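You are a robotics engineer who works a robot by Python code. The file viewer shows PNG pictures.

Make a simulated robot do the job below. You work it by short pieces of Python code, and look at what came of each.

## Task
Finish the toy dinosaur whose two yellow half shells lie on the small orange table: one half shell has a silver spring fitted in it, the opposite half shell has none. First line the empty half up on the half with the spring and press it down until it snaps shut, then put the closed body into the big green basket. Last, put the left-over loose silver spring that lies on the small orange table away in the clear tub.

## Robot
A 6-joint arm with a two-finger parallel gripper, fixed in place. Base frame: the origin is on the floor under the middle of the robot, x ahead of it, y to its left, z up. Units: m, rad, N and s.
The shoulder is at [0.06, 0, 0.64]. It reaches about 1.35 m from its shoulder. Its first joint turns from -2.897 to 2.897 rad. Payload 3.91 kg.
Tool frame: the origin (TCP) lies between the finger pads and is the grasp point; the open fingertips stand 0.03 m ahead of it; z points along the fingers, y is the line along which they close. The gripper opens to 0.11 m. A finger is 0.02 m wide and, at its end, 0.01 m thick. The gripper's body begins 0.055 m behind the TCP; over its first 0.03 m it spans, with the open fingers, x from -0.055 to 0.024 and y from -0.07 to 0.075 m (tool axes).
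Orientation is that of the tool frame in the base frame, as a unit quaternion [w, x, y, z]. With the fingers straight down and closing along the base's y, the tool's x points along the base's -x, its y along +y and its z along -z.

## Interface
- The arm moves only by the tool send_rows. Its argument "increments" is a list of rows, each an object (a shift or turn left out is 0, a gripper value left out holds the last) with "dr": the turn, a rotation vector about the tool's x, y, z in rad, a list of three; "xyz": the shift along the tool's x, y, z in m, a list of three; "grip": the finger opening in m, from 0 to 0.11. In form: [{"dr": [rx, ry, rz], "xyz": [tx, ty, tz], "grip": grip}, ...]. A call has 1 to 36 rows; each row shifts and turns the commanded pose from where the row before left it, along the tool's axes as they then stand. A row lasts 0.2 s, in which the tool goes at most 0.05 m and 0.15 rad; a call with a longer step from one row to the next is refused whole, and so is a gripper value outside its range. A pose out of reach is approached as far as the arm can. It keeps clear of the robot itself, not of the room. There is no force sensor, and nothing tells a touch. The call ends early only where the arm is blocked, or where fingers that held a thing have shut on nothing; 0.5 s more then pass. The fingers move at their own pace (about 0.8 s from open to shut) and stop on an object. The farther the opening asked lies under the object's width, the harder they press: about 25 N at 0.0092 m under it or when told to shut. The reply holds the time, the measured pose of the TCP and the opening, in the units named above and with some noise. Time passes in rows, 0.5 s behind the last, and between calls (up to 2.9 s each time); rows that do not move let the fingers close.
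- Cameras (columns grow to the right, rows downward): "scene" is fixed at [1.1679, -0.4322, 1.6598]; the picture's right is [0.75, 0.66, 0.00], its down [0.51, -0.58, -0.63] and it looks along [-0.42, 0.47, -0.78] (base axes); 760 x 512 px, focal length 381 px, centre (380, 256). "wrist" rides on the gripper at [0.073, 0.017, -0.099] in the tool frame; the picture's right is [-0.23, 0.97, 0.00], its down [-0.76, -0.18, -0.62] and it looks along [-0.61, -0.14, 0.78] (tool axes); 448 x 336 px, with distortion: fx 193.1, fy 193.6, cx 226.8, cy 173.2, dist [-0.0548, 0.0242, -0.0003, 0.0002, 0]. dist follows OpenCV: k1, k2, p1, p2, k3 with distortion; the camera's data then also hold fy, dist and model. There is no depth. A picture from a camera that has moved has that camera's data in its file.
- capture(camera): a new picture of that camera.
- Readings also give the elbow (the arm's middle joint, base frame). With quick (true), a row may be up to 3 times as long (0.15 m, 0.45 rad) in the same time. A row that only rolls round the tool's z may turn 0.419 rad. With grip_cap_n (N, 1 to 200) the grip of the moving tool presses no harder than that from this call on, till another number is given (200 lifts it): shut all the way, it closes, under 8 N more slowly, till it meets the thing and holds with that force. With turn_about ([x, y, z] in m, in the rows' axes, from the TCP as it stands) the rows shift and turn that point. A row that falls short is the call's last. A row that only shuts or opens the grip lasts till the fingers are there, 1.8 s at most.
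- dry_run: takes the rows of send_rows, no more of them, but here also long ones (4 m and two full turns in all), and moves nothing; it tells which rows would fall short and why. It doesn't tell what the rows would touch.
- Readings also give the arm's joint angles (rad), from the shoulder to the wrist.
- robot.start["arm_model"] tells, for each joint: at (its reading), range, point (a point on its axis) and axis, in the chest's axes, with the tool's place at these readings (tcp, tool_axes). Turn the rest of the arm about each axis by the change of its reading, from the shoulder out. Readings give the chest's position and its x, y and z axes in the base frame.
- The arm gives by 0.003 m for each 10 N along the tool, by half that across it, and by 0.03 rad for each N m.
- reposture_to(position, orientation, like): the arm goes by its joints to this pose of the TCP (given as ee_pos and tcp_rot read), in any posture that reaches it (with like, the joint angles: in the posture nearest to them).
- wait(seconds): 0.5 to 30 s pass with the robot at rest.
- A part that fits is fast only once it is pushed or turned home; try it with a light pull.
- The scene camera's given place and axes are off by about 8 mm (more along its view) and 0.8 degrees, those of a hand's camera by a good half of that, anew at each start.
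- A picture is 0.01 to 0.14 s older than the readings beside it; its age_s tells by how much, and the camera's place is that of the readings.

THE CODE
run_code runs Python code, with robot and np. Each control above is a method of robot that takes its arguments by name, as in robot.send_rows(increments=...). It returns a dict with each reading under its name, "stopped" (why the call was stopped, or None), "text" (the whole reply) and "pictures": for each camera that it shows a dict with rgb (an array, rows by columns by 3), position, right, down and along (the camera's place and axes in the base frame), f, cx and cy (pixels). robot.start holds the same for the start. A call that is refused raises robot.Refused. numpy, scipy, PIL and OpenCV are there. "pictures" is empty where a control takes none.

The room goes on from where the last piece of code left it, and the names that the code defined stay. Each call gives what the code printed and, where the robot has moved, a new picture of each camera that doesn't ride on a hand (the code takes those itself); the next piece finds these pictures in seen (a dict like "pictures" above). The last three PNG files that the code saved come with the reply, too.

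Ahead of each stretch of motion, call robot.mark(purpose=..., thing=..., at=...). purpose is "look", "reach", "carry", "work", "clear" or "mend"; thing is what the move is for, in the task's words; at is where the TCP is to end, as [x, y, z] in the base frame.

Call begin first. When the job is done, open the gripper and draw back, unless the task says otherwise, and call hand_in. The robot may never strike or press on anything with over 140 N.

Request:
begin()

```text
The code runs in /workdir/runs/start0.
clock: 0.0
ee_pos: [0.5424, 0.1355, 1.0886]
tcp_rot: [0.0, -0.001, 1.0, -0.001]
opening: 0.1101
joint angles: [-0.274, -0.157, 0.0, 1.696, 0.0, 1.6, 0.274]
elbow: [0.0145, -0.013, 1.2329]
chest position: [0.0619, -0.0002, 0.639]
chest axes: [[1.0, 0.0, -0.0022], [0.0, 1.0, -0.0004], [0.0022, 0.0004, 1.0]]
at 0 s; pictures: scene
```

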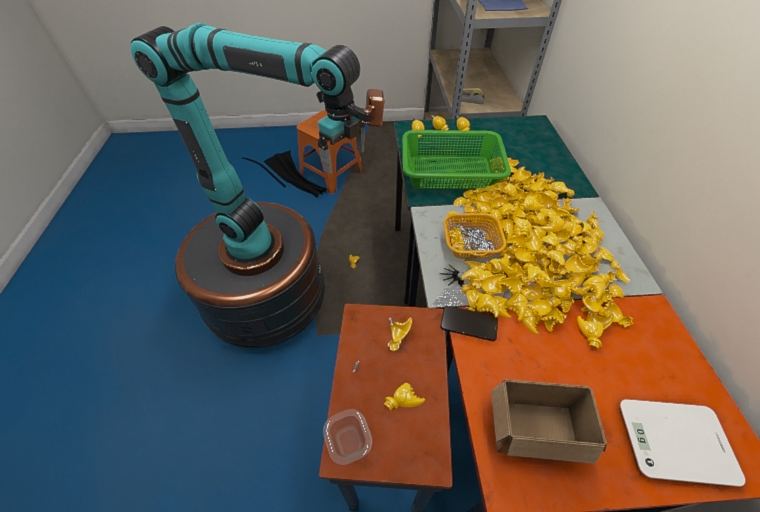

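```python
from PIL import Image
import cv2
print(robot.start.keys())
for k,v in robot.start.items():
    if k not in('pictures',): print(k, v)
s=robot.capture(camera='scene'); w=robot.capture(camera='wrist')
print(s['text']); print(w['text'])
S=s['pictures']['scene']; W=w['pictures']['wrist']
for P in (S,W):
    print({k:v for k,v in P.items() if k!='rgb'})
Image.fromarray(S['rgb']).save('s0.png')
Image.fromarray(S['rgb'][290:500,300:480]).resize((1080,1260),Image.BICUBIC).save('s0z.png')
Image.fromarray(W['rgb']).resize((1344,1008),Image.BICUBIC).save('w0.png')
```

```text
dict_keys(['stopped', 'text', 'clock', 'ee_pos', 'tcp_rot', 'opening', 'joint angles', 'elbow', 'chest position', 'chest axes', 'pictures', 'arm_model'])
stopped None
text clock: 0.0
ee_pos: [0.5424, 0.1355, 1.0886]
tcp_rot: [0.0, -0.001, 1.0, -0.001]
opening: 0.1101
joint angles: [-0.274, -0.157, 0.0, 1.696, 0.0, 1.6, 0.274]
elbow: [0.0145, -0.013, 1.2329]
chest position: [0.0619, -0.0002, 0.639]
chest axes: [[1.0, 0.0, -0.0022], [0.0, 1.0, -0.0004], [0.0022, 0.0004, 1.0]]
clock 0.0
ee_pos [0.5424, 0.1355, 1.0886]
tcp_rot [0.0, -0.001, 1.0, -0.001]
opening 0.1101
joint angles [-0.274, -0.157, 0.0, 1.696, 0.0, 1.6, 0.274]
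elbow [0.0145, -0.013, 1.2329]
chest position [0.0619, -0.0002, 0.639]
chest axes [[1.0, 0.0, -0.0022], [0.0, 1.0, -0.0004], [0.0022, 0.0004, 1.0]]
arm_model {'at': [-0.27437, -0.15673, 0.0, 1.69681, -0.00035, 1.60029, 0.27419], 'range': [[-2.86234, 2.86234], [-1.46608, 2.05949], [0.0, 0.0], [0.03491, 2.56563], [-2.86234, 2.86234], [-2.00713, 2.00713], [-3.00197, 3.00197]], 'point': [[-0.0011, -0.0002, -0.1493], [-0.0014, -0.0002, 0.0007], [-0.0285, -0.0078, 0.1763], [-0.0478, -0.0131, 0.5933], [0.1192, 0.0339, 0.6453], [0.4772, 0.1346, 0.6575], [0.4775, 0.1346, 0.5875]], 'axis': [[0.0022, 0.0004, -1.0], [-0.2709, 0.9626, -0.0003], [0.0, 0.0, 0.0], [-0.2709, 0.9626, -0.0003], [0.9621, 0.2707, 0.0329], [-0.2708, 0.9626, -0.0007], [0.0035, 0.0003, -1.0]], 'slides': [False, False, False, False, False, False, False], 'tcp': [0.4779, 0.1347, 0.4525], 'tool_axes': [[-1.0, 0.0, -0.0035], [0.0, 1.0, 0.0003], [0.0035, 0.0003, -1.0]]}
taken
taken
{'position': array([ 1.1679, -0.4322,  1.6598]), 'right': array([0.7501, 0.6613, 0.    ]), 'down': array([ 0.5126, -0.5815, -0.6317]), 'along': array([-0.4178,  0.4739, -0.7752]), 'f': 381.2, 'cx': 380.0, 'cy': 256.0, 'age_s': 0.11}
{'position': array([0.4679, 0.1524, 1.1883]), 'right': array([ 0.2288,  0.9734, -0.0028]), 'down': array([ 0.7629, -0.1775,  0.6217]), 'along': array([ 0.6047, -0.1444, -0.7833]), 'f': 193.1, 'cx': 226.8, 'cy': 173.2, 'fy': 193.6, 'dist': array([-0.0548,  0.0242, -0.0003,  0.0002,  0.    ]), 'model': 'radial', 'age_s': 0.102}
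at 0 s; pictures: s0.png, s0z.png, w0.png
```

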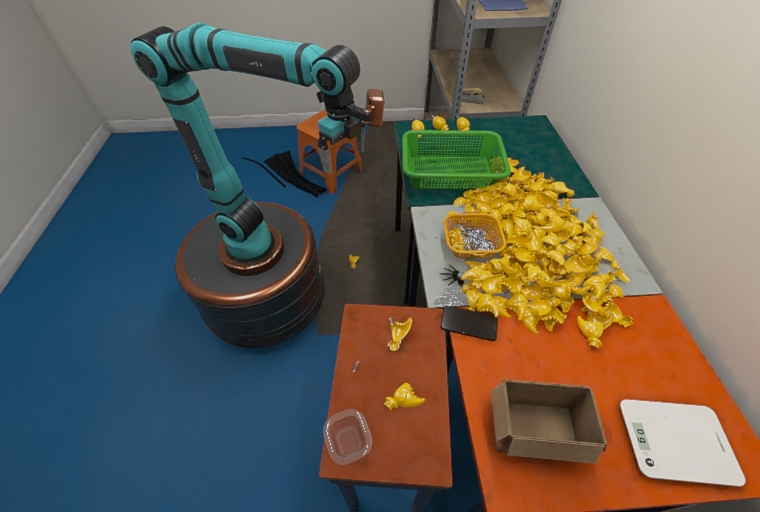

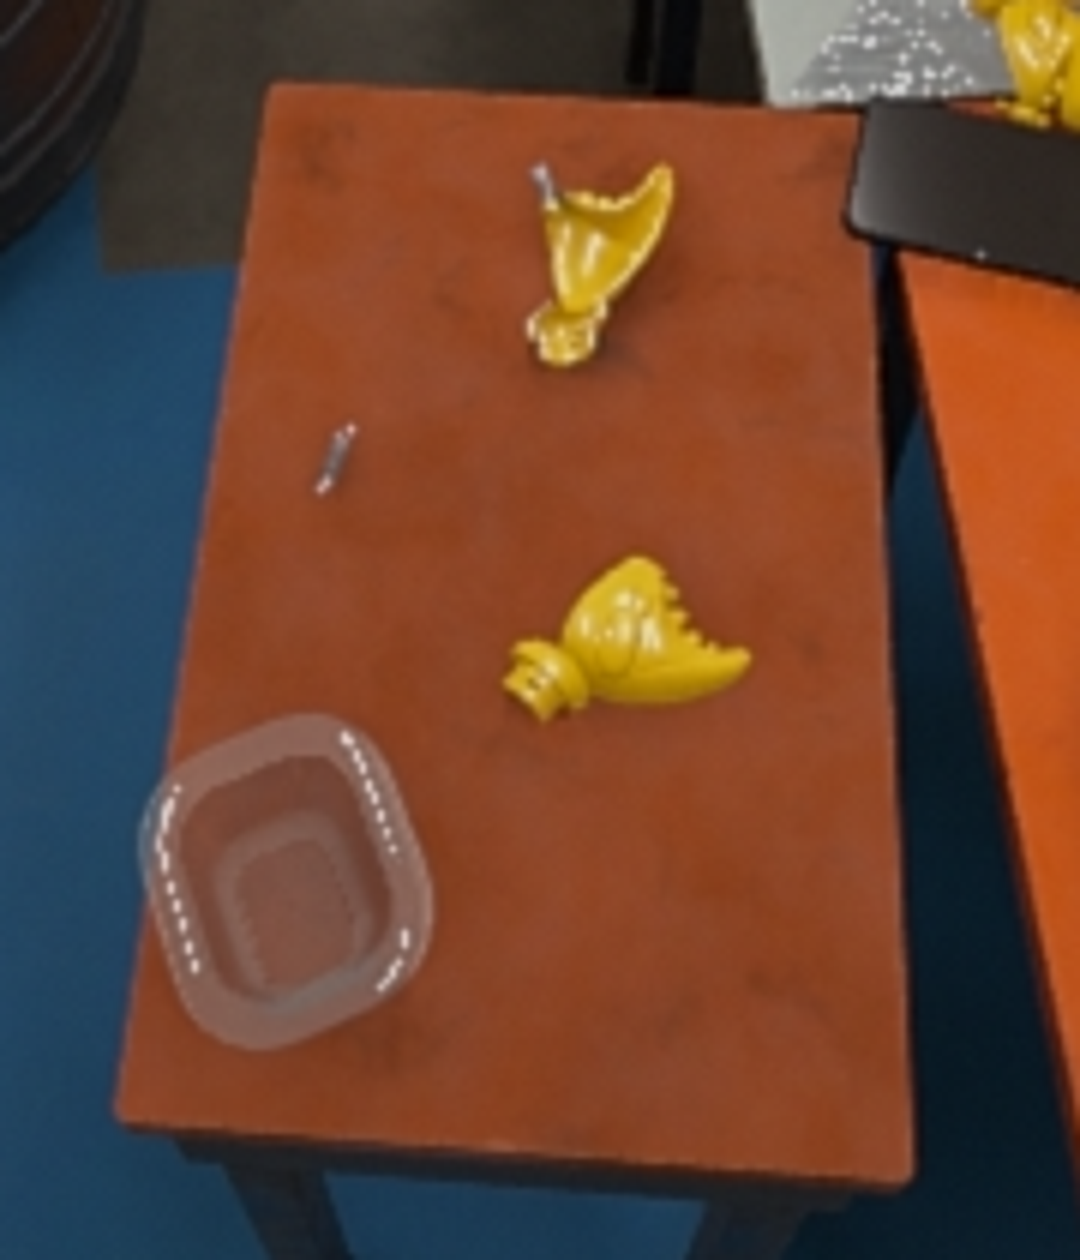

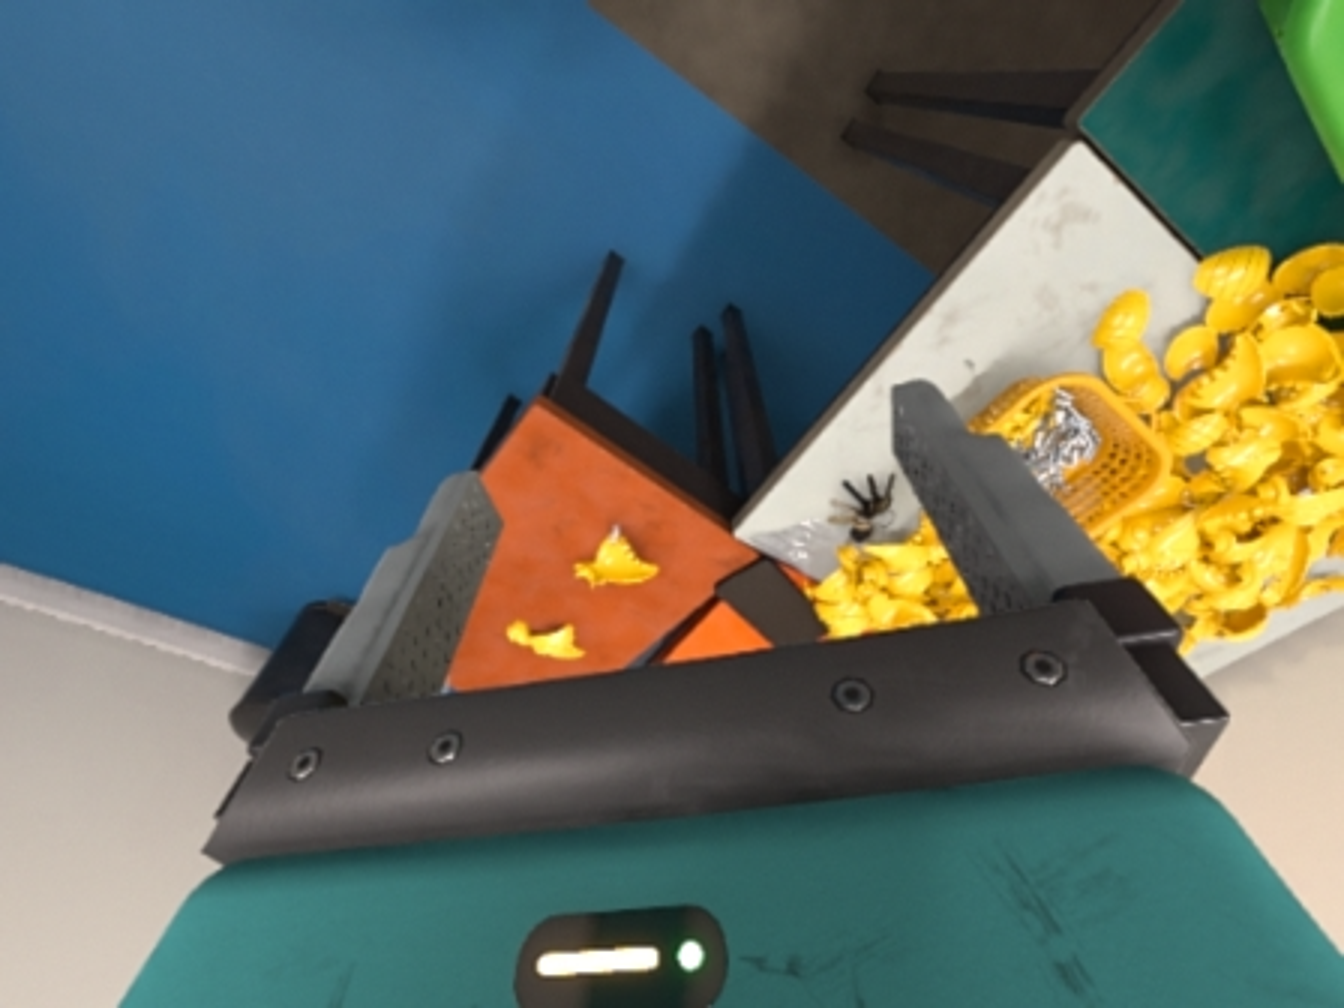

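```python
from scipy.spatial.transform import Rotation as Rot
from scipy.optimize import least_squares
def Rcam(P):
    M=np.array([P['right'],P['down'],P['along']],float).T
    U,_,Vt=np.linalg.svd(M); return U@Vt
def Kof(P): return np.array([[P['f'],0,P['cx']],[0,P.get('fy',P['f']),P['cy']],[0,0,1.]])
def ray(P,uv):
    uv=np.array(uv,float).reshape(-1,1,2)
    n=cv2.undistortPoints(uv,Kof(P),np.array(P.get('dist',np.zeros(5)),float)).reshape(-1,2)
    d=np.c_[n,np.ones(len(n))]@Rcam(P).T
    return d/np.linalg.norm(d,axis=1)[:,None]
def onz(P,uv,z):
    d=ray(P,uv); t=(z-P['position'][2])/d[:,2]
    return P['position']+d*np.reshape(t,(-1,1))
def proj(P,X):
    X=np.array(X,float).reshape(-1,3)
    Xc=(X-P['position'])@Rcam(P)
    return cv2.projectPoints(Xc,np.zeros(3),np.zeros(3),Kof(P),np.array(P.get('dist',np.zeros(5)),float))[0].reshape(-1,2)
def tri(obs):
    A=np.zeros((3,3));b=np.zeros(3)
    for P,uv in obs:
        d=ray(P,uv)[0];M=np.eye(3)-np.outer(d,d);A+=M;b+=M@P['position']
    X=np.linalg.solve(A,b)
    return X,[np.round(proj(P,X)[0]-np.array(uv),1) for P,uv in obs]
def avg(cam,n=8):
    ps=[robot.capture(camera=cam)['pictures'][cam] for i in range(n)]
    P=dict(ps[0]); P['rgb']=np.mean([p['rgb'].astype(float) for p in ps],0).round().astype(np.uint8)
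    for k in('position','right','down','along'): P[k]=np.mean([p[k] for p in ps],0)
    return P
def crop(P,x0,y0,x1,y1,k,name=None):
    im=Image.fromarray(P['rgb'][y0:y1,x0:x1]).resize(((x1-x0)*k,(y1-y0)*k),Image.BICUBIC)
    if name: im.save(name)
    return im
np.set_printoptions(precision=4,suppress=True)
S0=avg('scene');W0=avg('wrist')
sz=lambda x,y:(300+x/6-.5,290+y/6-.5)
wz=lambda x,y:(x/3-.5,y/3-.5)
print('corner',tri([(S0,sz(270,85)),(W0,wz(540,397))]))
print('spring tip',tri([(S0,sz(540,168)),(W0,wz(616,527))]))
print('tail',tri([(S0,sz(665,165)),(W0,wz(658,570))]))
print('tail B',tri([(S0,sz(750,657)),(W0,wz(585,654))]))
print('grey corner',tri([(S0,(410.5,207)),(W0,wz(1080,140))]))
print('grey corner2',tri([(S0,sz(768,105)),(W0,wz(733,530))]))
crop(S0,370,305,440,420,11,'a.png'); crop(W0,160,165,230,230,14,'b.png')
crop(S0,290,70,530,210,5,'c.png')
```

```text
corner (array([ 0.6816, -0.0411,  0.6778]), [array([ 0.3, -0. ]), array([-0.3, -0.1])])
spring tip (array([ 0.8265, -0.0046,  0.7136]), [array([-0.1,  0. ]), array([0.1, 0. ])])
tail (array([0.8769, 0.0272, 0.7339]), [array([ 0.5, -0.2]), array([-0.4, -0.2])])
tail B (array([ 1.0369, -0.1154,  0.6972]), [array([ 0.1, -0. ]), array([-0., -0.])])
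grey corner (array([0.5706, 0.4245, 0.6814]), [array([ 1.4, -1.2]), array([-3.3, -0.6])])
grey corner2 (array([0.8791, 0.1113, 0.6867]), [array([ 0.6, -0.3]), array([-0.5, -0.2])])
at 0 s; pictures: a.png, b.png, c.png
```

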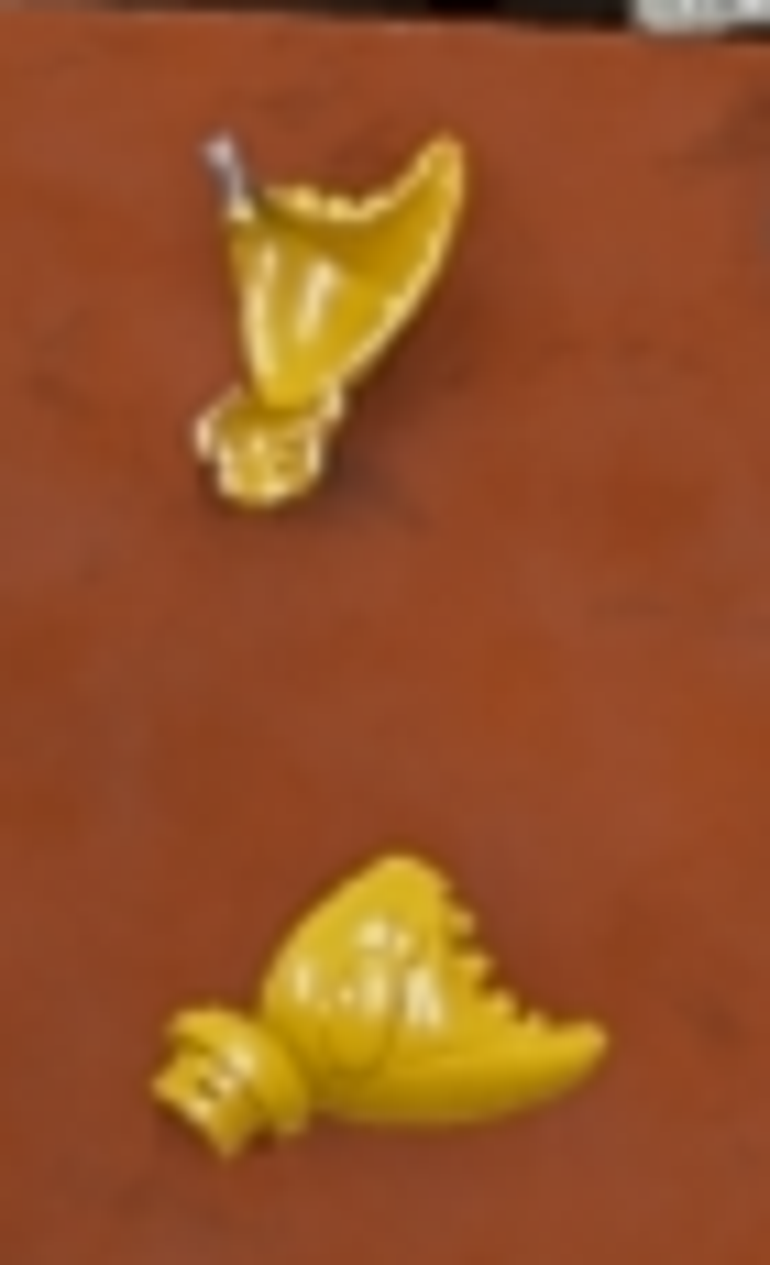

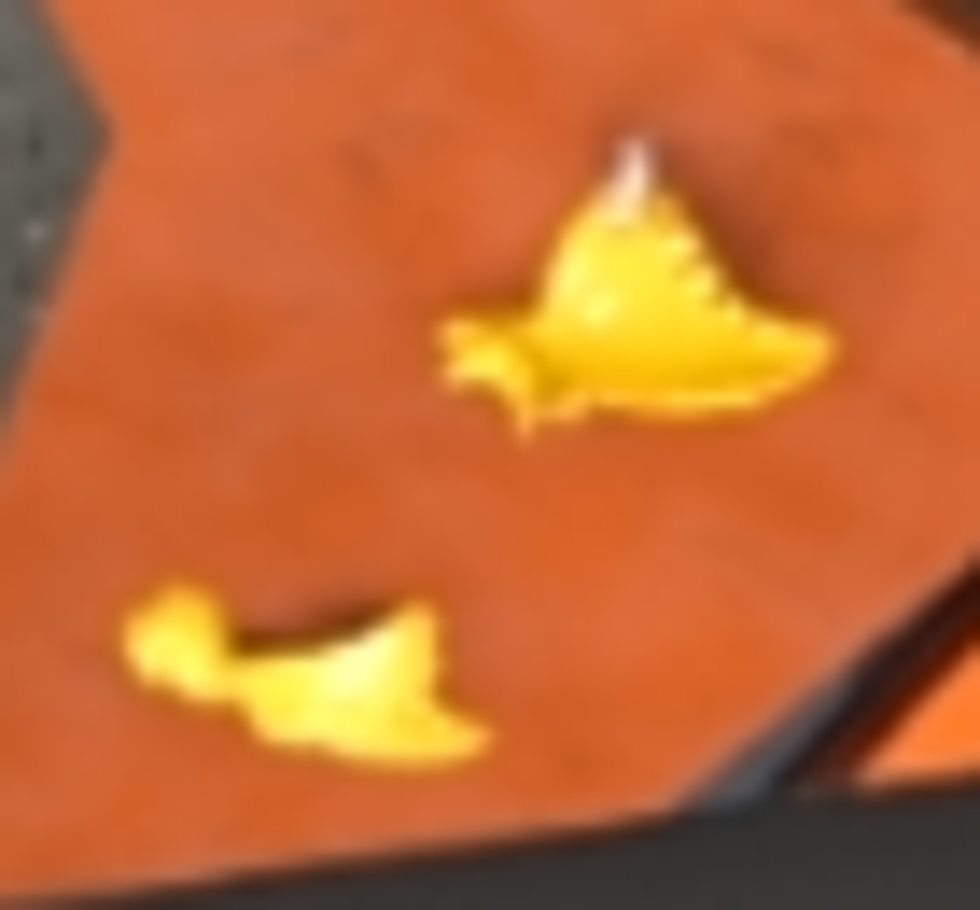

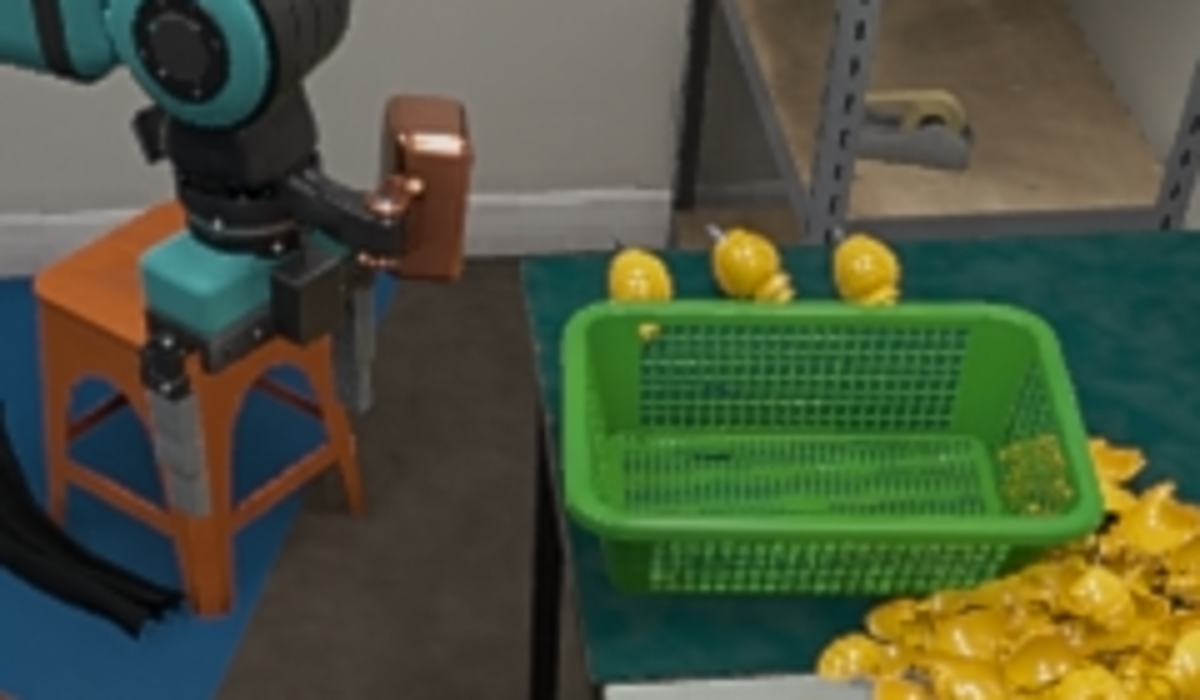

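```python
def ortho(P,cx,cy,z,half,res=0.0002,grid=0.01):
    # picture right = +x, up = +y
    n=int(2*half/res)
    xs=cx-half+np.arange(n)*res; ys=cy+half-np.arange(n)*res
    X,Y=np.meshgrid(xs,ys)
    uv=proj(P,np.c_[X.ravel(),Y.ravel(),np.full(X.size,z)]).astype(np.float32).reshape(n,n,2)
    im=cv2.remap(P['rgb'],uv[...,0],uv[...,1],cv2.INTER_CUBIC)
    if grid:
        for gx in np.arange(np.ceil((cx-half)/grid)*grid,cx+half,grid):
            for gy in np.arange(np.ceil((cy-half)/grid)*grid,cy+half,grid):
                cv2.circle(im,(int(round((gx-xs[0])/res)),int(round((ys[0]-gy)/res))),1,(0,0,255),-1)
        for gx in np.arange(np.ceil((cx-half)/grid/2)*grid*2,cx+half,grid*2):
            cv2.putText(im,'%.2f'%gx,(int((gx-xs[0])/res)-15,12),0,0.4,(255,255,255))
        for gy in np.arange(np.ceil((cy-half)/grid/2)*grid*2,cy+half,grid*2):
            cv2.putText(im,'%.2f'%gy,(0,int((ys[0]-gy)/res)+4),0,0.4,(255,255,255))
    return im
Image.fromarray(ortho(S0,0.94,-0.1,0.70,0.2,0.0004,0.02)).save('a.png')
print(onz(S0,[sz(270,85),sz(858,118),sz(910,1183),sz(118,1118)],0.685))
print(onz(S0,[sz(337,460)],0.688))
```

```text
[[ 0.6846 -0.0447  0.685 ]
 [ 0.9158  0.1337  0.685 ]
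 [ 1.1952 -0.2255  0.685 ]
 [ 0.961  -0.404   0.685 ]]
[[ 0.8457 -0.1647  0.688 ]]
at 0 s; pictures: a.png
```

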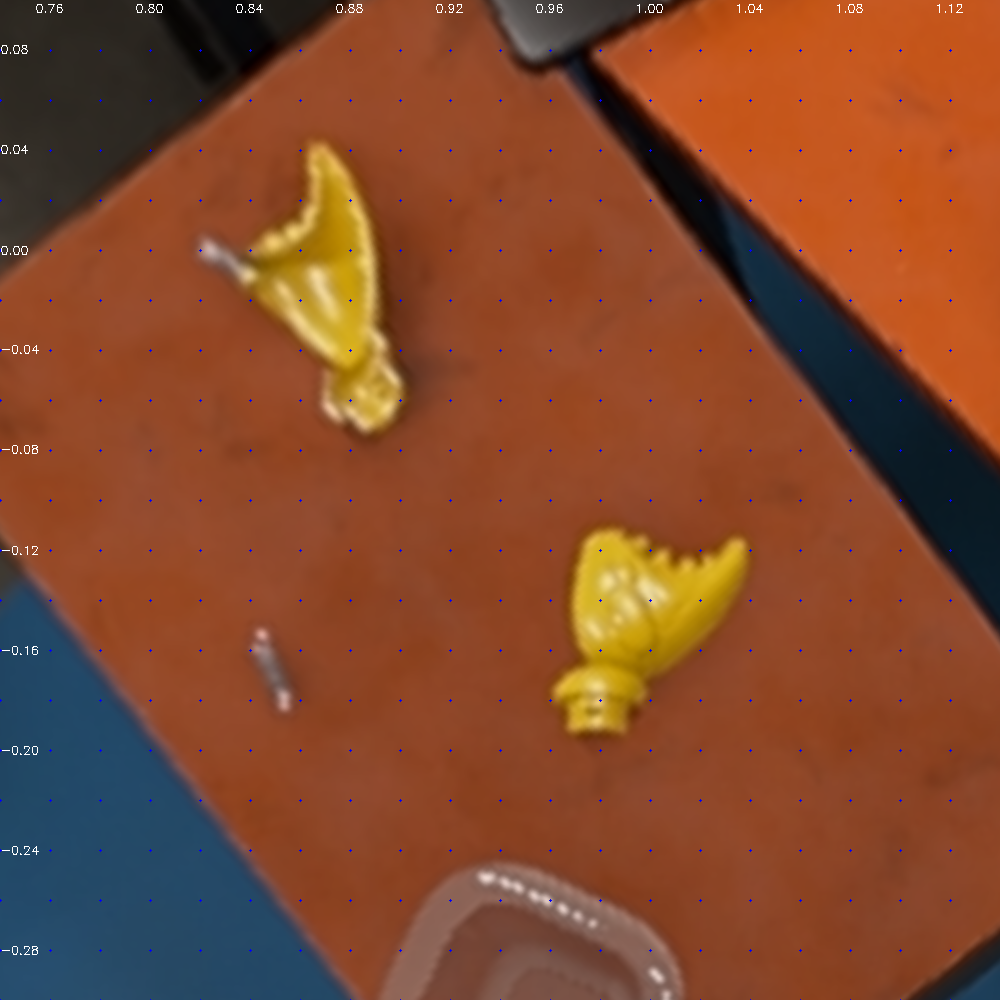

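```python
def q2R(q): return Rot.from_quat([q[1],q[2],q[3],q[0]]).as_matrix()
def Rz(d): return Rot.from_euler('z',d,degrees=True).as_matrix()
RD=np.diag([-1.,1,-1])
def Ryaw(d): return Rz(d)@RD
cmd={'p':np.array(robot.start['ee_pos'],float),'R':q2R(robot.start['tcp_rot']),'g':0.11}
def mkrows(wps,step=0.04,rstep=0.12,ease=True):
    # wps: list of (p,R,grip)
    p0,R0,g0=cmd['p'],cmd['R'],cmd['g']; poses=[]
    for (p,R,g) in wps:
        p=np.array(p,float); R=R0 if R is None else R; g=g0 if g is None else g
        rv=Rot.from_matrix(R0.T@R).as_rotvec()
        n=max(1,int(np.ceil(max(np.linalg.norm(p-p0)/step,np.linalg.norm(rv)/rstep)-1e-9)))
        for i in range(1,n+1):
            t=i/n; poses.append((p0+(p-p0)*t,R0@Rot.from_rotvec(rv*t).as_matrix(),g0+(g-g0)*t))
        p0,R0,g0=p,R,g
    return poses
def torows(poses):
    p0,R0,g0=cmd['p'],cmd['R'],cmd['g']; rows=[]
    for p,R,g in poses:
        r={'xyz':(R0.T@(p-p0)).tolist(),'dr':Rot.from_matrix(R0.T@R).as_rotvec().tolist()}
        if abs(g-g0)>1e-9: r['grip']=float(g)
        rows.append(r); p0,R0,g0=p,R,g
    return rows
last=None
def run(poses,**kw):
    global last
    r=robot.send_rows(increments=torows(poses),**kw); last=r
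    cmd['p'],cmd['R'],cmd['g']=poses[-1]
    e=np.array(r['ee_pos'])-cmd['p']; er=Rot.from_matrix(q2R(r['tcp_rot'])@cmd['R'].T).as_rotvec()
    print('t',r['clock'],'pos',r['ee_pos'],'err mm',np.round(e*1e3,1),'rot err',er,'open',r['opening'],'stopped',r['stopped'],'q',r['joint angles'])
    return r
def go(wps,step=0.04,rstep=0.12,**kw): return run(mkrows(wps,step,rstep),**kw)
robot.mark(purpose='reach',thing='the empty half shell',at=[0.98,-0.185,0.72])
r=go([([0.80,0.0,0.85],Ryaw(-8),None)],step=0.045)
print(r['text'])
W1=avg('wrist');S1=avg('scene')
crop(W1,0,0,448,336,3,'w.png')
```

```text
t 2.5 pos [0.7975, 0.0028, 0.8508] err mm [-2.5  2.8  0.8] rot err [-0.     -0.     -0.0004] open 0.1101 stopped None q [-0.003, 0.269, 0.0, 1.644, 0.0, 1.225, 0.145]
clock: 2.5
ee_pos: [0.7975, 0.0028, 0.8508]
tcp_rot: [0.0, 0.07, 0.998, 0.0]
opening: 0.1101
joint angles: [-0.003, 0.269, 0.0, 1.644, 0.0, 1.225, 0.145]
elbow: [0.2627, 0.0012, 1.1985]
joints allow a turn about the tool's z of: [2.793, -3.142]
chest position: [0.0629, -0.0005, 0.6395]
chest axes: [[1.0, 0.0, -0.0042], [0.0, 1.0, 0.0], [0.0042, 0.0, 1.0]]
at 2 s; pictures: scene, w.png
```

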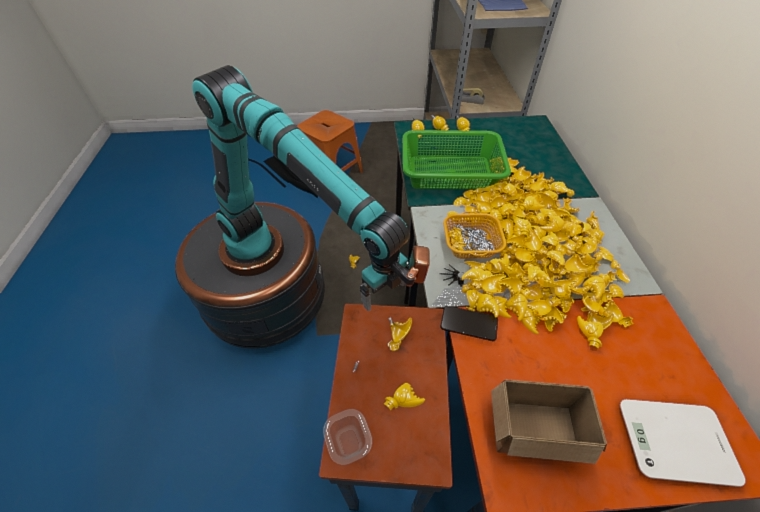

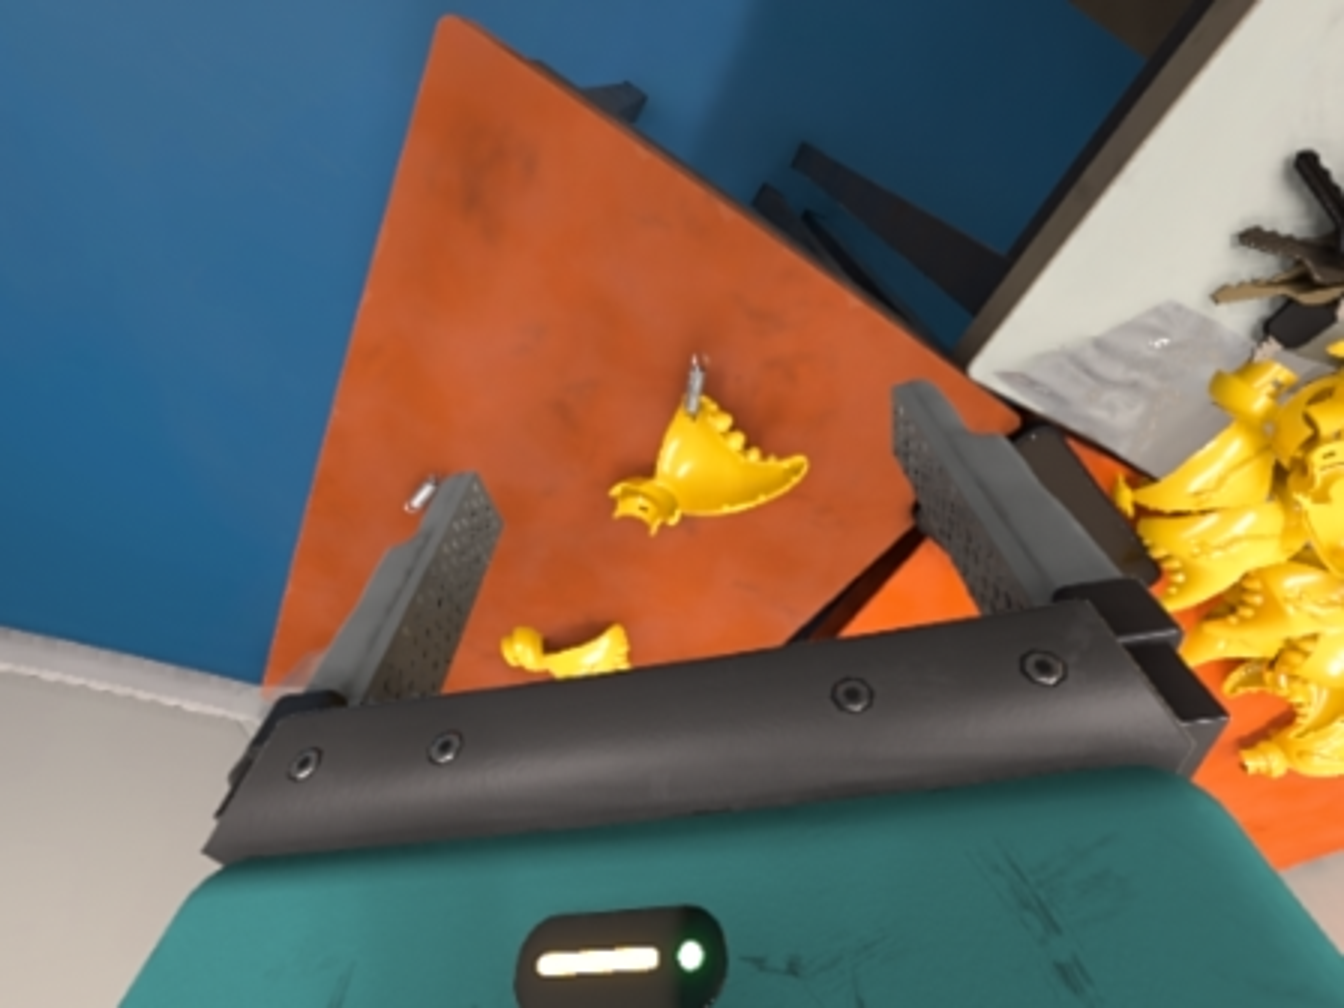

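```python
print(W1['position'], Rcam(W1))
R0=q2R(robot.start['tcp_rot']); print(R0.T@(W0['position']-np.array(robot.start['ee_pos'])), R0.T@Rcam(W0))
print(cmd['R'].T@(W1['position']-cmd['p']), cmd['R'].T@Rcam(W1))
print(robot.capture(camera='wrist').keys())
crop(W1,155,105,285,235,8,'a.png'); crop(W1,350,100,448,270,7,'b.png'); crop(S0,460,160,640,355,6,'c.png')
```

```text
[0.7267 0.0298 0.9506] [[ 0.3605  0.7295  0.5813]
 [ 0.9328 -0.2812 -0.2256]
 [-0.0011  0.6235 -0.7818]]
[ 0.0745  0.0168 -0.0997] [[-0.2308 -0.7625 -0.6044]
 [ 0.973  -0.1803 -0.144 ]
 [ 0.0009 -0.6213  0.7836]]
[ 0.0767  0.0193 -0.1006] [[-0.2272 -0.7615 -0.607 ]
 [ 0.9739 -0.1769 -0.1425]
 [ 0.0011 -0.6235  0.7818]]
dict_keys(['stopped', 'text', 'taken', 'pictures'])
at 2 s; pictures: a.png, b.png, c.png
```

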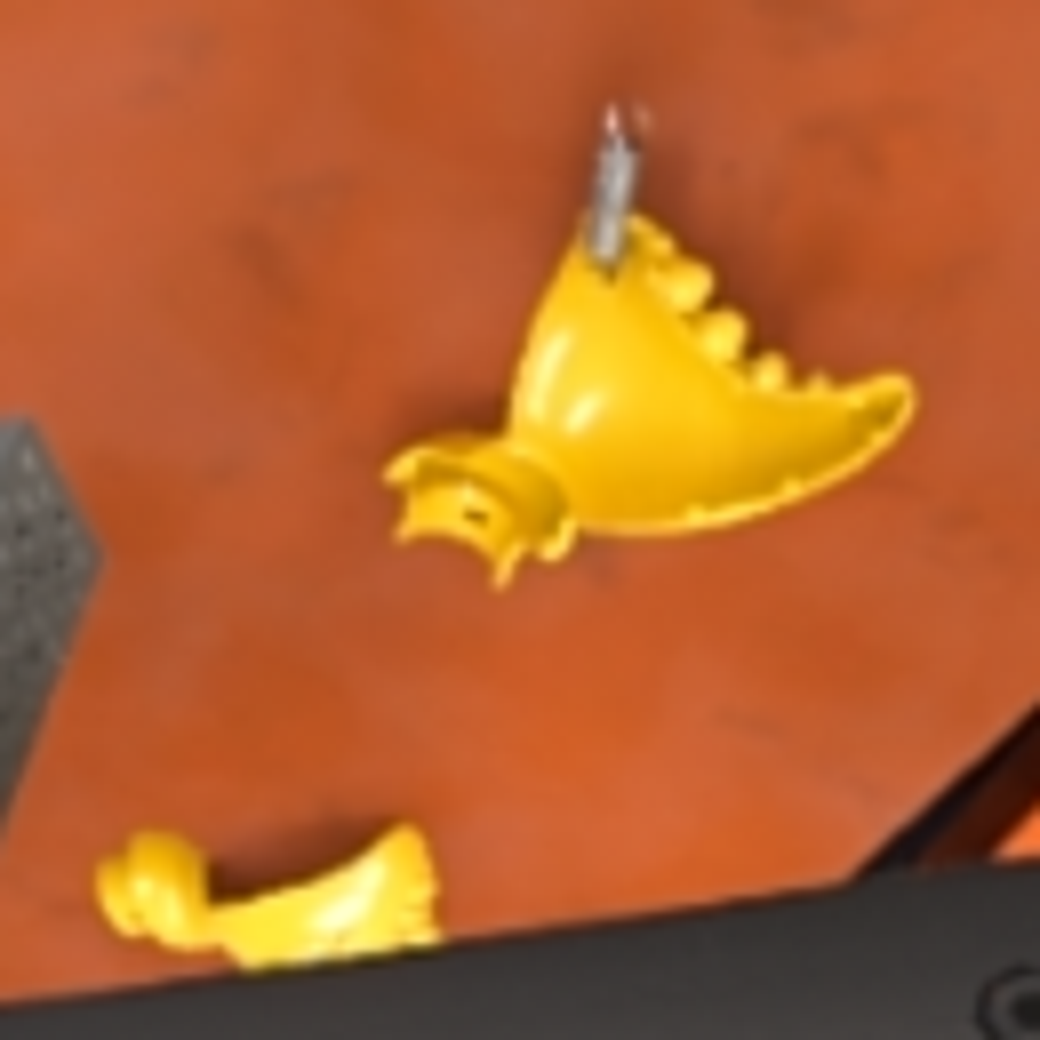

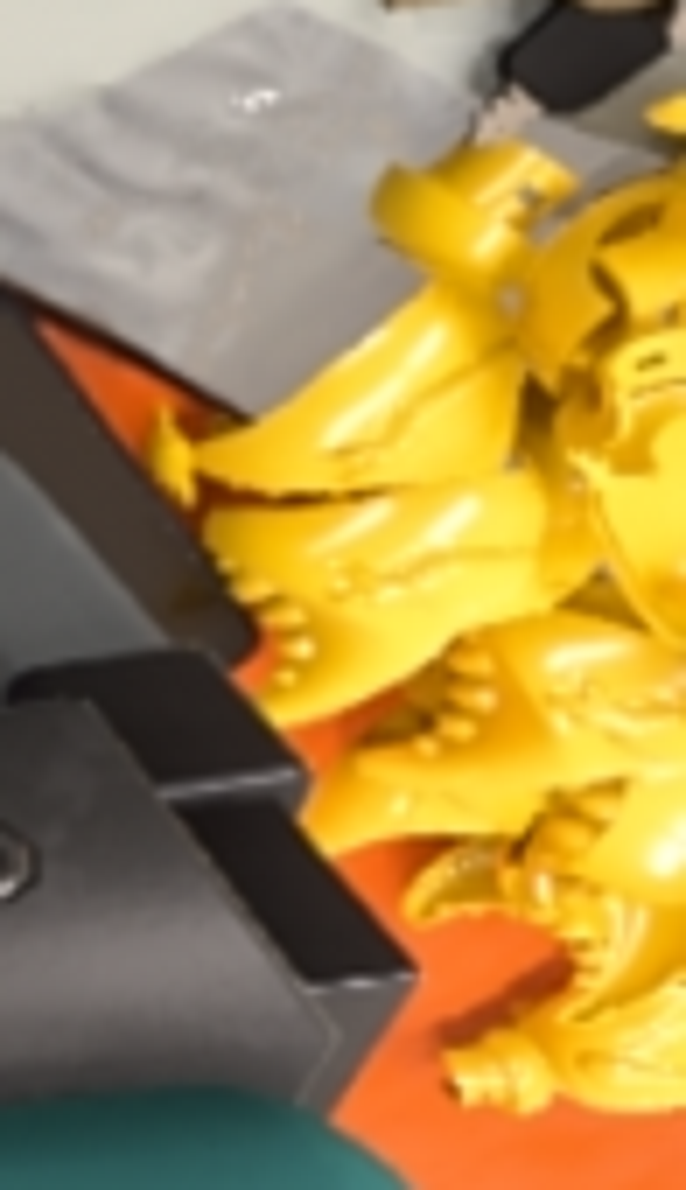

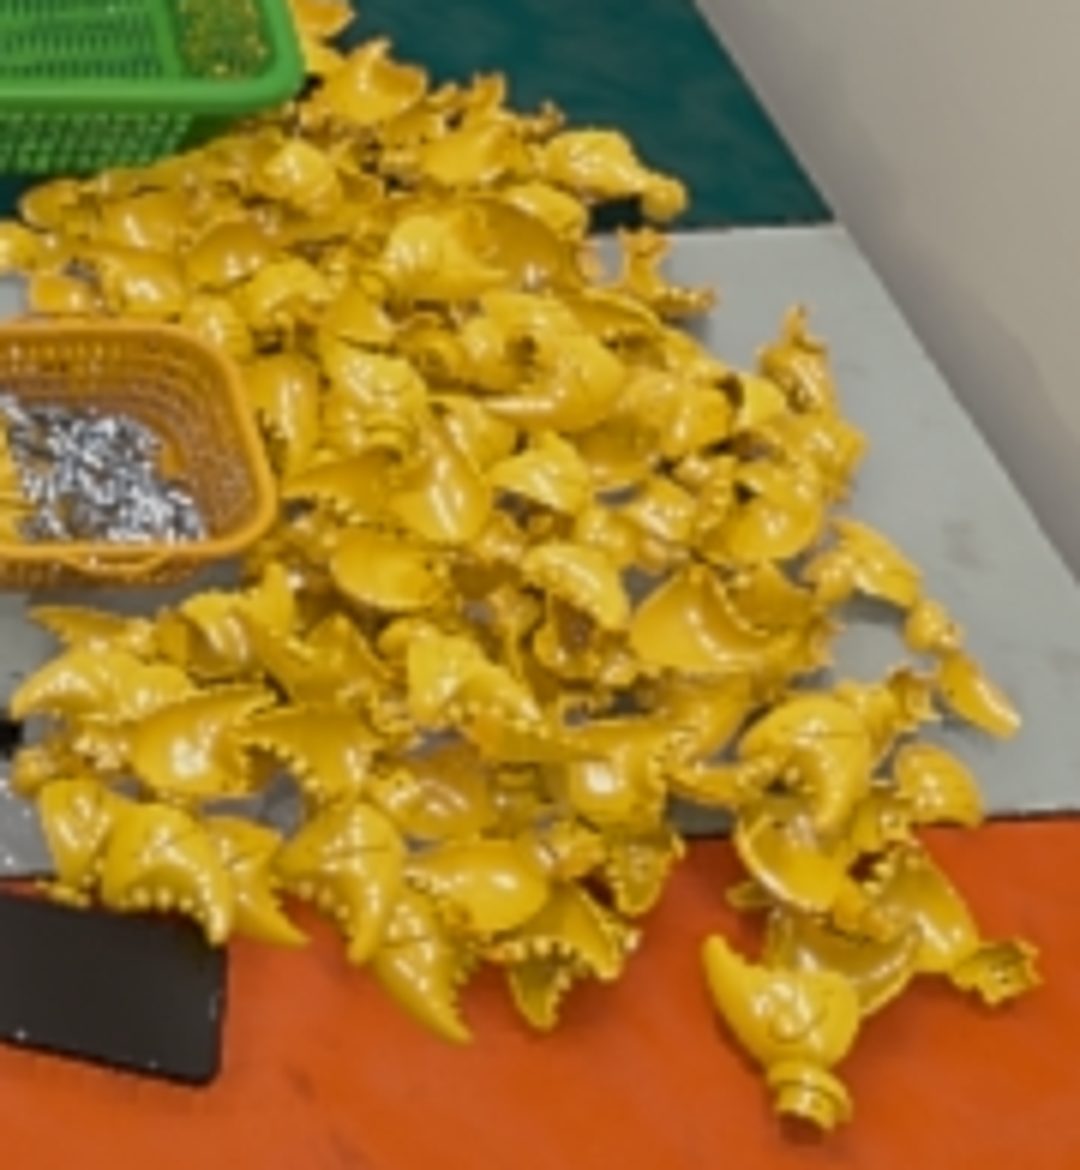

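```python
for i in range(4):
    c=robot.capture(camera='wrist'); P=c['pictures']['wrist']; print(c['taken'],P['position'],P['along'],P['age_s'], np.abs(P['rgb'].astype(float)-W1['rgb']).mean())
W1b=avg('wrist')
print(W1b['position']-W1['position'])
d=robot.dry_run(increments=[{'xyz':[0.04,0,0],'dr':[0,0,0.14]}]*2); print(d['text'])
```

```text
[0.7267 0.0298 0.9506] [ 0.5813 -0.2256 -0.7818] 0.112 10.839199351615646
 [0.7267 0.0298 0.9506] [ 0.5813 -0.2256 -0.7818] 0.112 4.935677526218821
 [0.7267 0.0298 0.9506] [ 0.5813 -0.2256 -0.7818] 0.112 6.966714941184807
 [0.7267 0.0298 0.9506] [ 0.5813 -0.2256 -0.7818] 0.112 1.3417548008786848
[0. 0. 0.]
every row is in reach
at 2 s; pictures: scene
```

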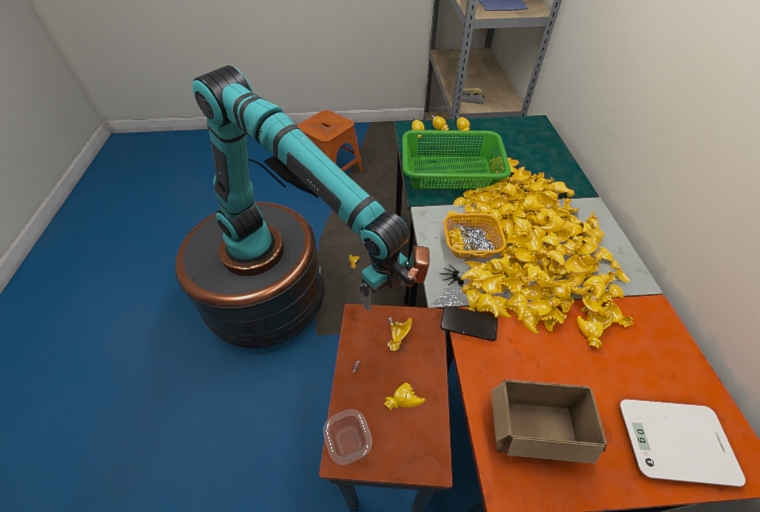

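```python
def settle(t=0.5):
    r=robot.wait(seconds=t)
    e=np.array(r['ee_pos'])-cmd['p']; er=Rot.from_matrix(q2R(r['tcp_rot'])@cmd['R'].T).as_rotvec()
    print('settled',r['ee_pos'],'err mm',np.round(e*1e3,1),'rot',er,'open',r['opening']); return r
views={}
def snap(name,wait=True):
    r=settle() if wait else last
    W=avg('wrist');S=avg('scene',4);W['r']=r;views[name]=(W,S);return W,S
W1,S1=snap('1')
print(W1['position'],W1['along'])
r=go([([0.85,-0.03,0.805],Ryaw(-12),None)],step=0.03)
W2,S2=snap('2')
crop(W2,0,0,448,336,3,'w.png')
```

```text
settled [0.7977, 0.0034, 0.8488] err mm [-2.3  3.4 -1.2] rot [-0.     -0.     -0.0004] open 0.1101
[0.7278 0.0303 0.9478] [ 0.5811 -0.2275 -0.7814]
t 4.5 pos [0.8496, -0.0282, 0.8023] err mm [-0.4  1.8 -2.7] rot err [-0.0014  0.0062 -0.003 ] open 0.1101 stopped None q [0.037, 0.377, 0.0, 1.576, 0.0, 1.189, 0.175]
settled [0.8489, -0.0298, 0.804] err mm [-1.1  0.2 -1. ] rot [-0.0014  0.0062 -0.001 ] open 0.1101
at 5 s; pictures: scene, w.png
```

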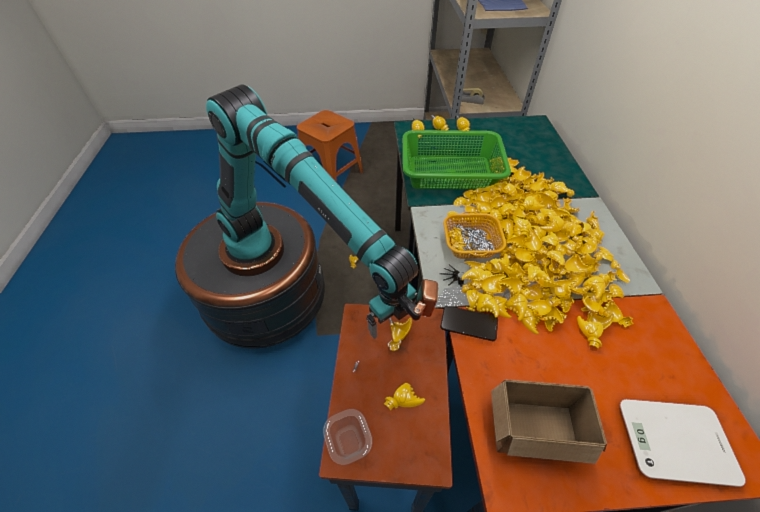

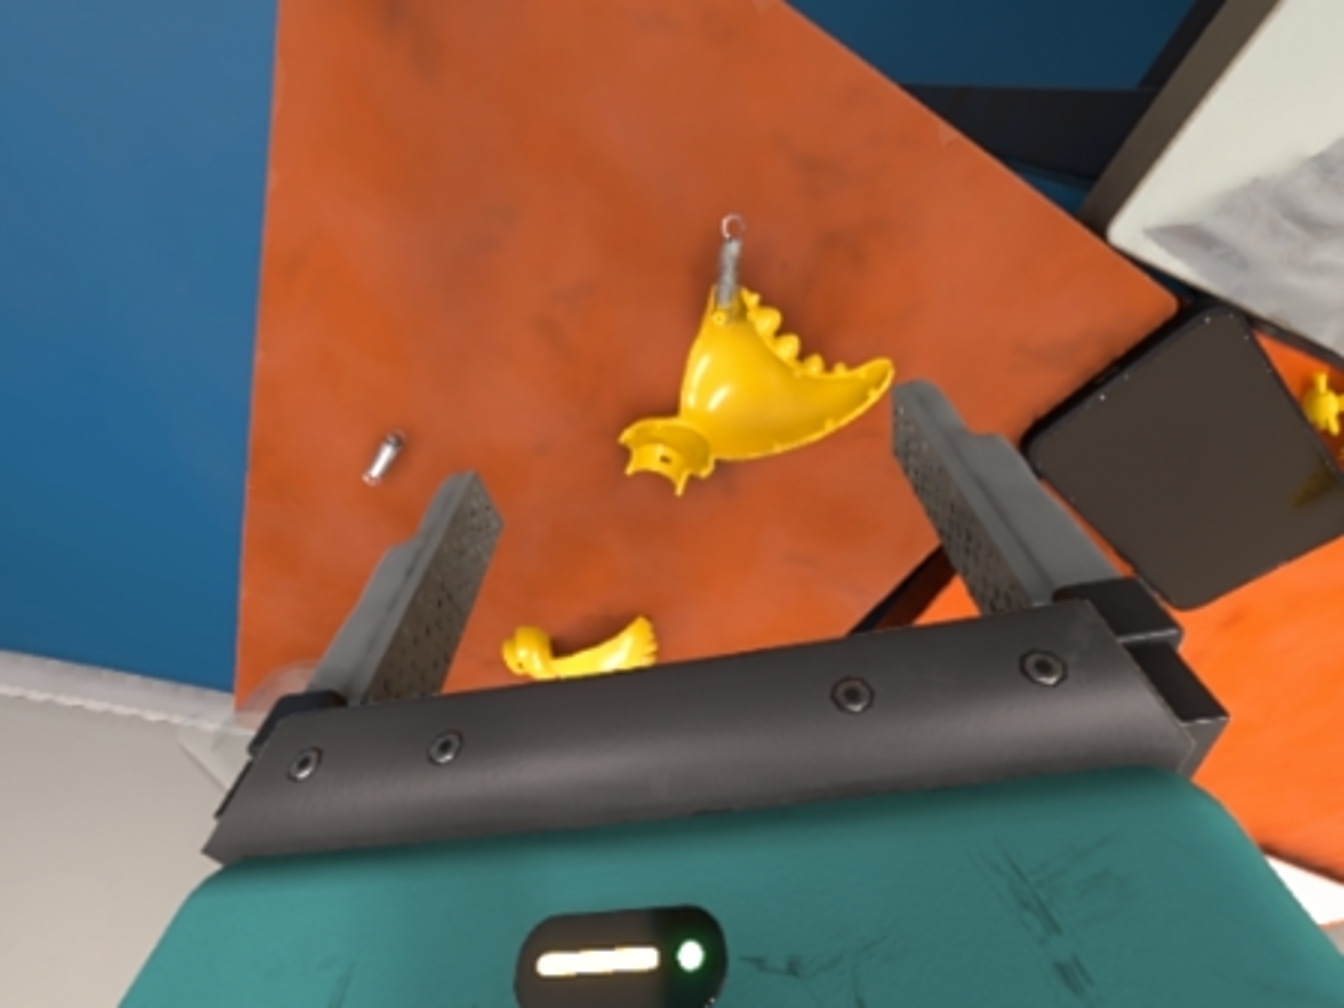

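```python
AM=robot.start['arm_model']
def fk(r):
    q=r['joint angles']; R=np.eye(3); t=np.zeros(3)
    for i in range(7):
        a=np.array(AM['axis'][i]); 
        if np.linalg.norm(a)<.5: continue
        a=a/np.linalg.norm(a); p=np.array(AM['point'][i]); Ri=Rot.from_rotvec(a*(q[i]-AM['at'][i])).as_matrix()
        t=t+R@(p-Ri@p); R=R@Ri
    p=R@np.array(AM['tcp'])+t; Rt=R@np.array(AM['tool_axes']).T
    C=np.array(r['chest axes']).T
    return C@p+np.array(r['chest position']), C@Rt
for r in (robot.start,W1['r'],last,W2['r']):
    p,R=fk(r); print(r['ee_pos'],p,Rot.from_matrix(R@q2R(r['tcp_rot']).T).as_rotvec(),r['joint angles'],r['chest position'],r['chest axes'][0])
for W in (W1,W2):
    r=W['r'];R=q2R(r['tcp_rot']);print(R.T@(W['position']-np.array(r['ee_pos'])),R.T@Rcam(W))
crop(W2,195,60,310,175,9,'a.png');crop(W1,190,105,280,195,12,'b.png')
```

```text
[0.5424, 0.1355, 1.0886] [0.5409 0.1346 1.091 ] [ 0.0026 -0.0025 -0.0022] [-0.274, -0.157, 0.0, 1.696, 0.0, 1.6, 0.274] [0.0619, -0.0002, 0.639] [1.0, 0.0, -0.0022]
[0.7977, 0.0034, 0.8488] [0.7957 0.0009 0.8517] [-0.0016 -0.0025 -0.0015] [-0.003, 0.269, 0.0, 1.646, -0.002, 1.222, 0.145] [0.0629, -0.0005, 0.6395] [1.0, -0.0001, -0.0043]
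[0.8496, -0.0282, 0.8023] [ 0.8478 -0.0301  0.806 ] [ 0.0017 -0.0032  0.0003] [0.037, 0.377, 0.0, 1.576, 0.0, 1.189, 0.175] [0.0632, -0.0006, 0.6395] [1.0, 0.0, -0.0048]
[0.8489, -0.0298, 0.804] [ 0.8478 -0.0301  0.806 ] [ 0.0017 -0.0032 -0.0017] [0.037, 0.377, 0.0, 1.576, 0.0, 1.189, 0.175] [0.0632, -0.0006, 0.6395] [1.0, 0.0, -0.0048]
[ 0.073   0.0169 -0.099 ] [[-0.2287 -0.761  -0.6072]
 [ 0.9735 -0.1775 -0.1441]
 [ 0.0019 -0.624   0.7814]]
[ 0.0728  0.0174 -0.1004] [[-0.2274 -0.7618 -0.6065]
 [ 0.9738 -0.1784 -0.1411]
 [-0.0007 -0.6227  0.7824]]
at 5 s; pictures: a.png, b.png
```

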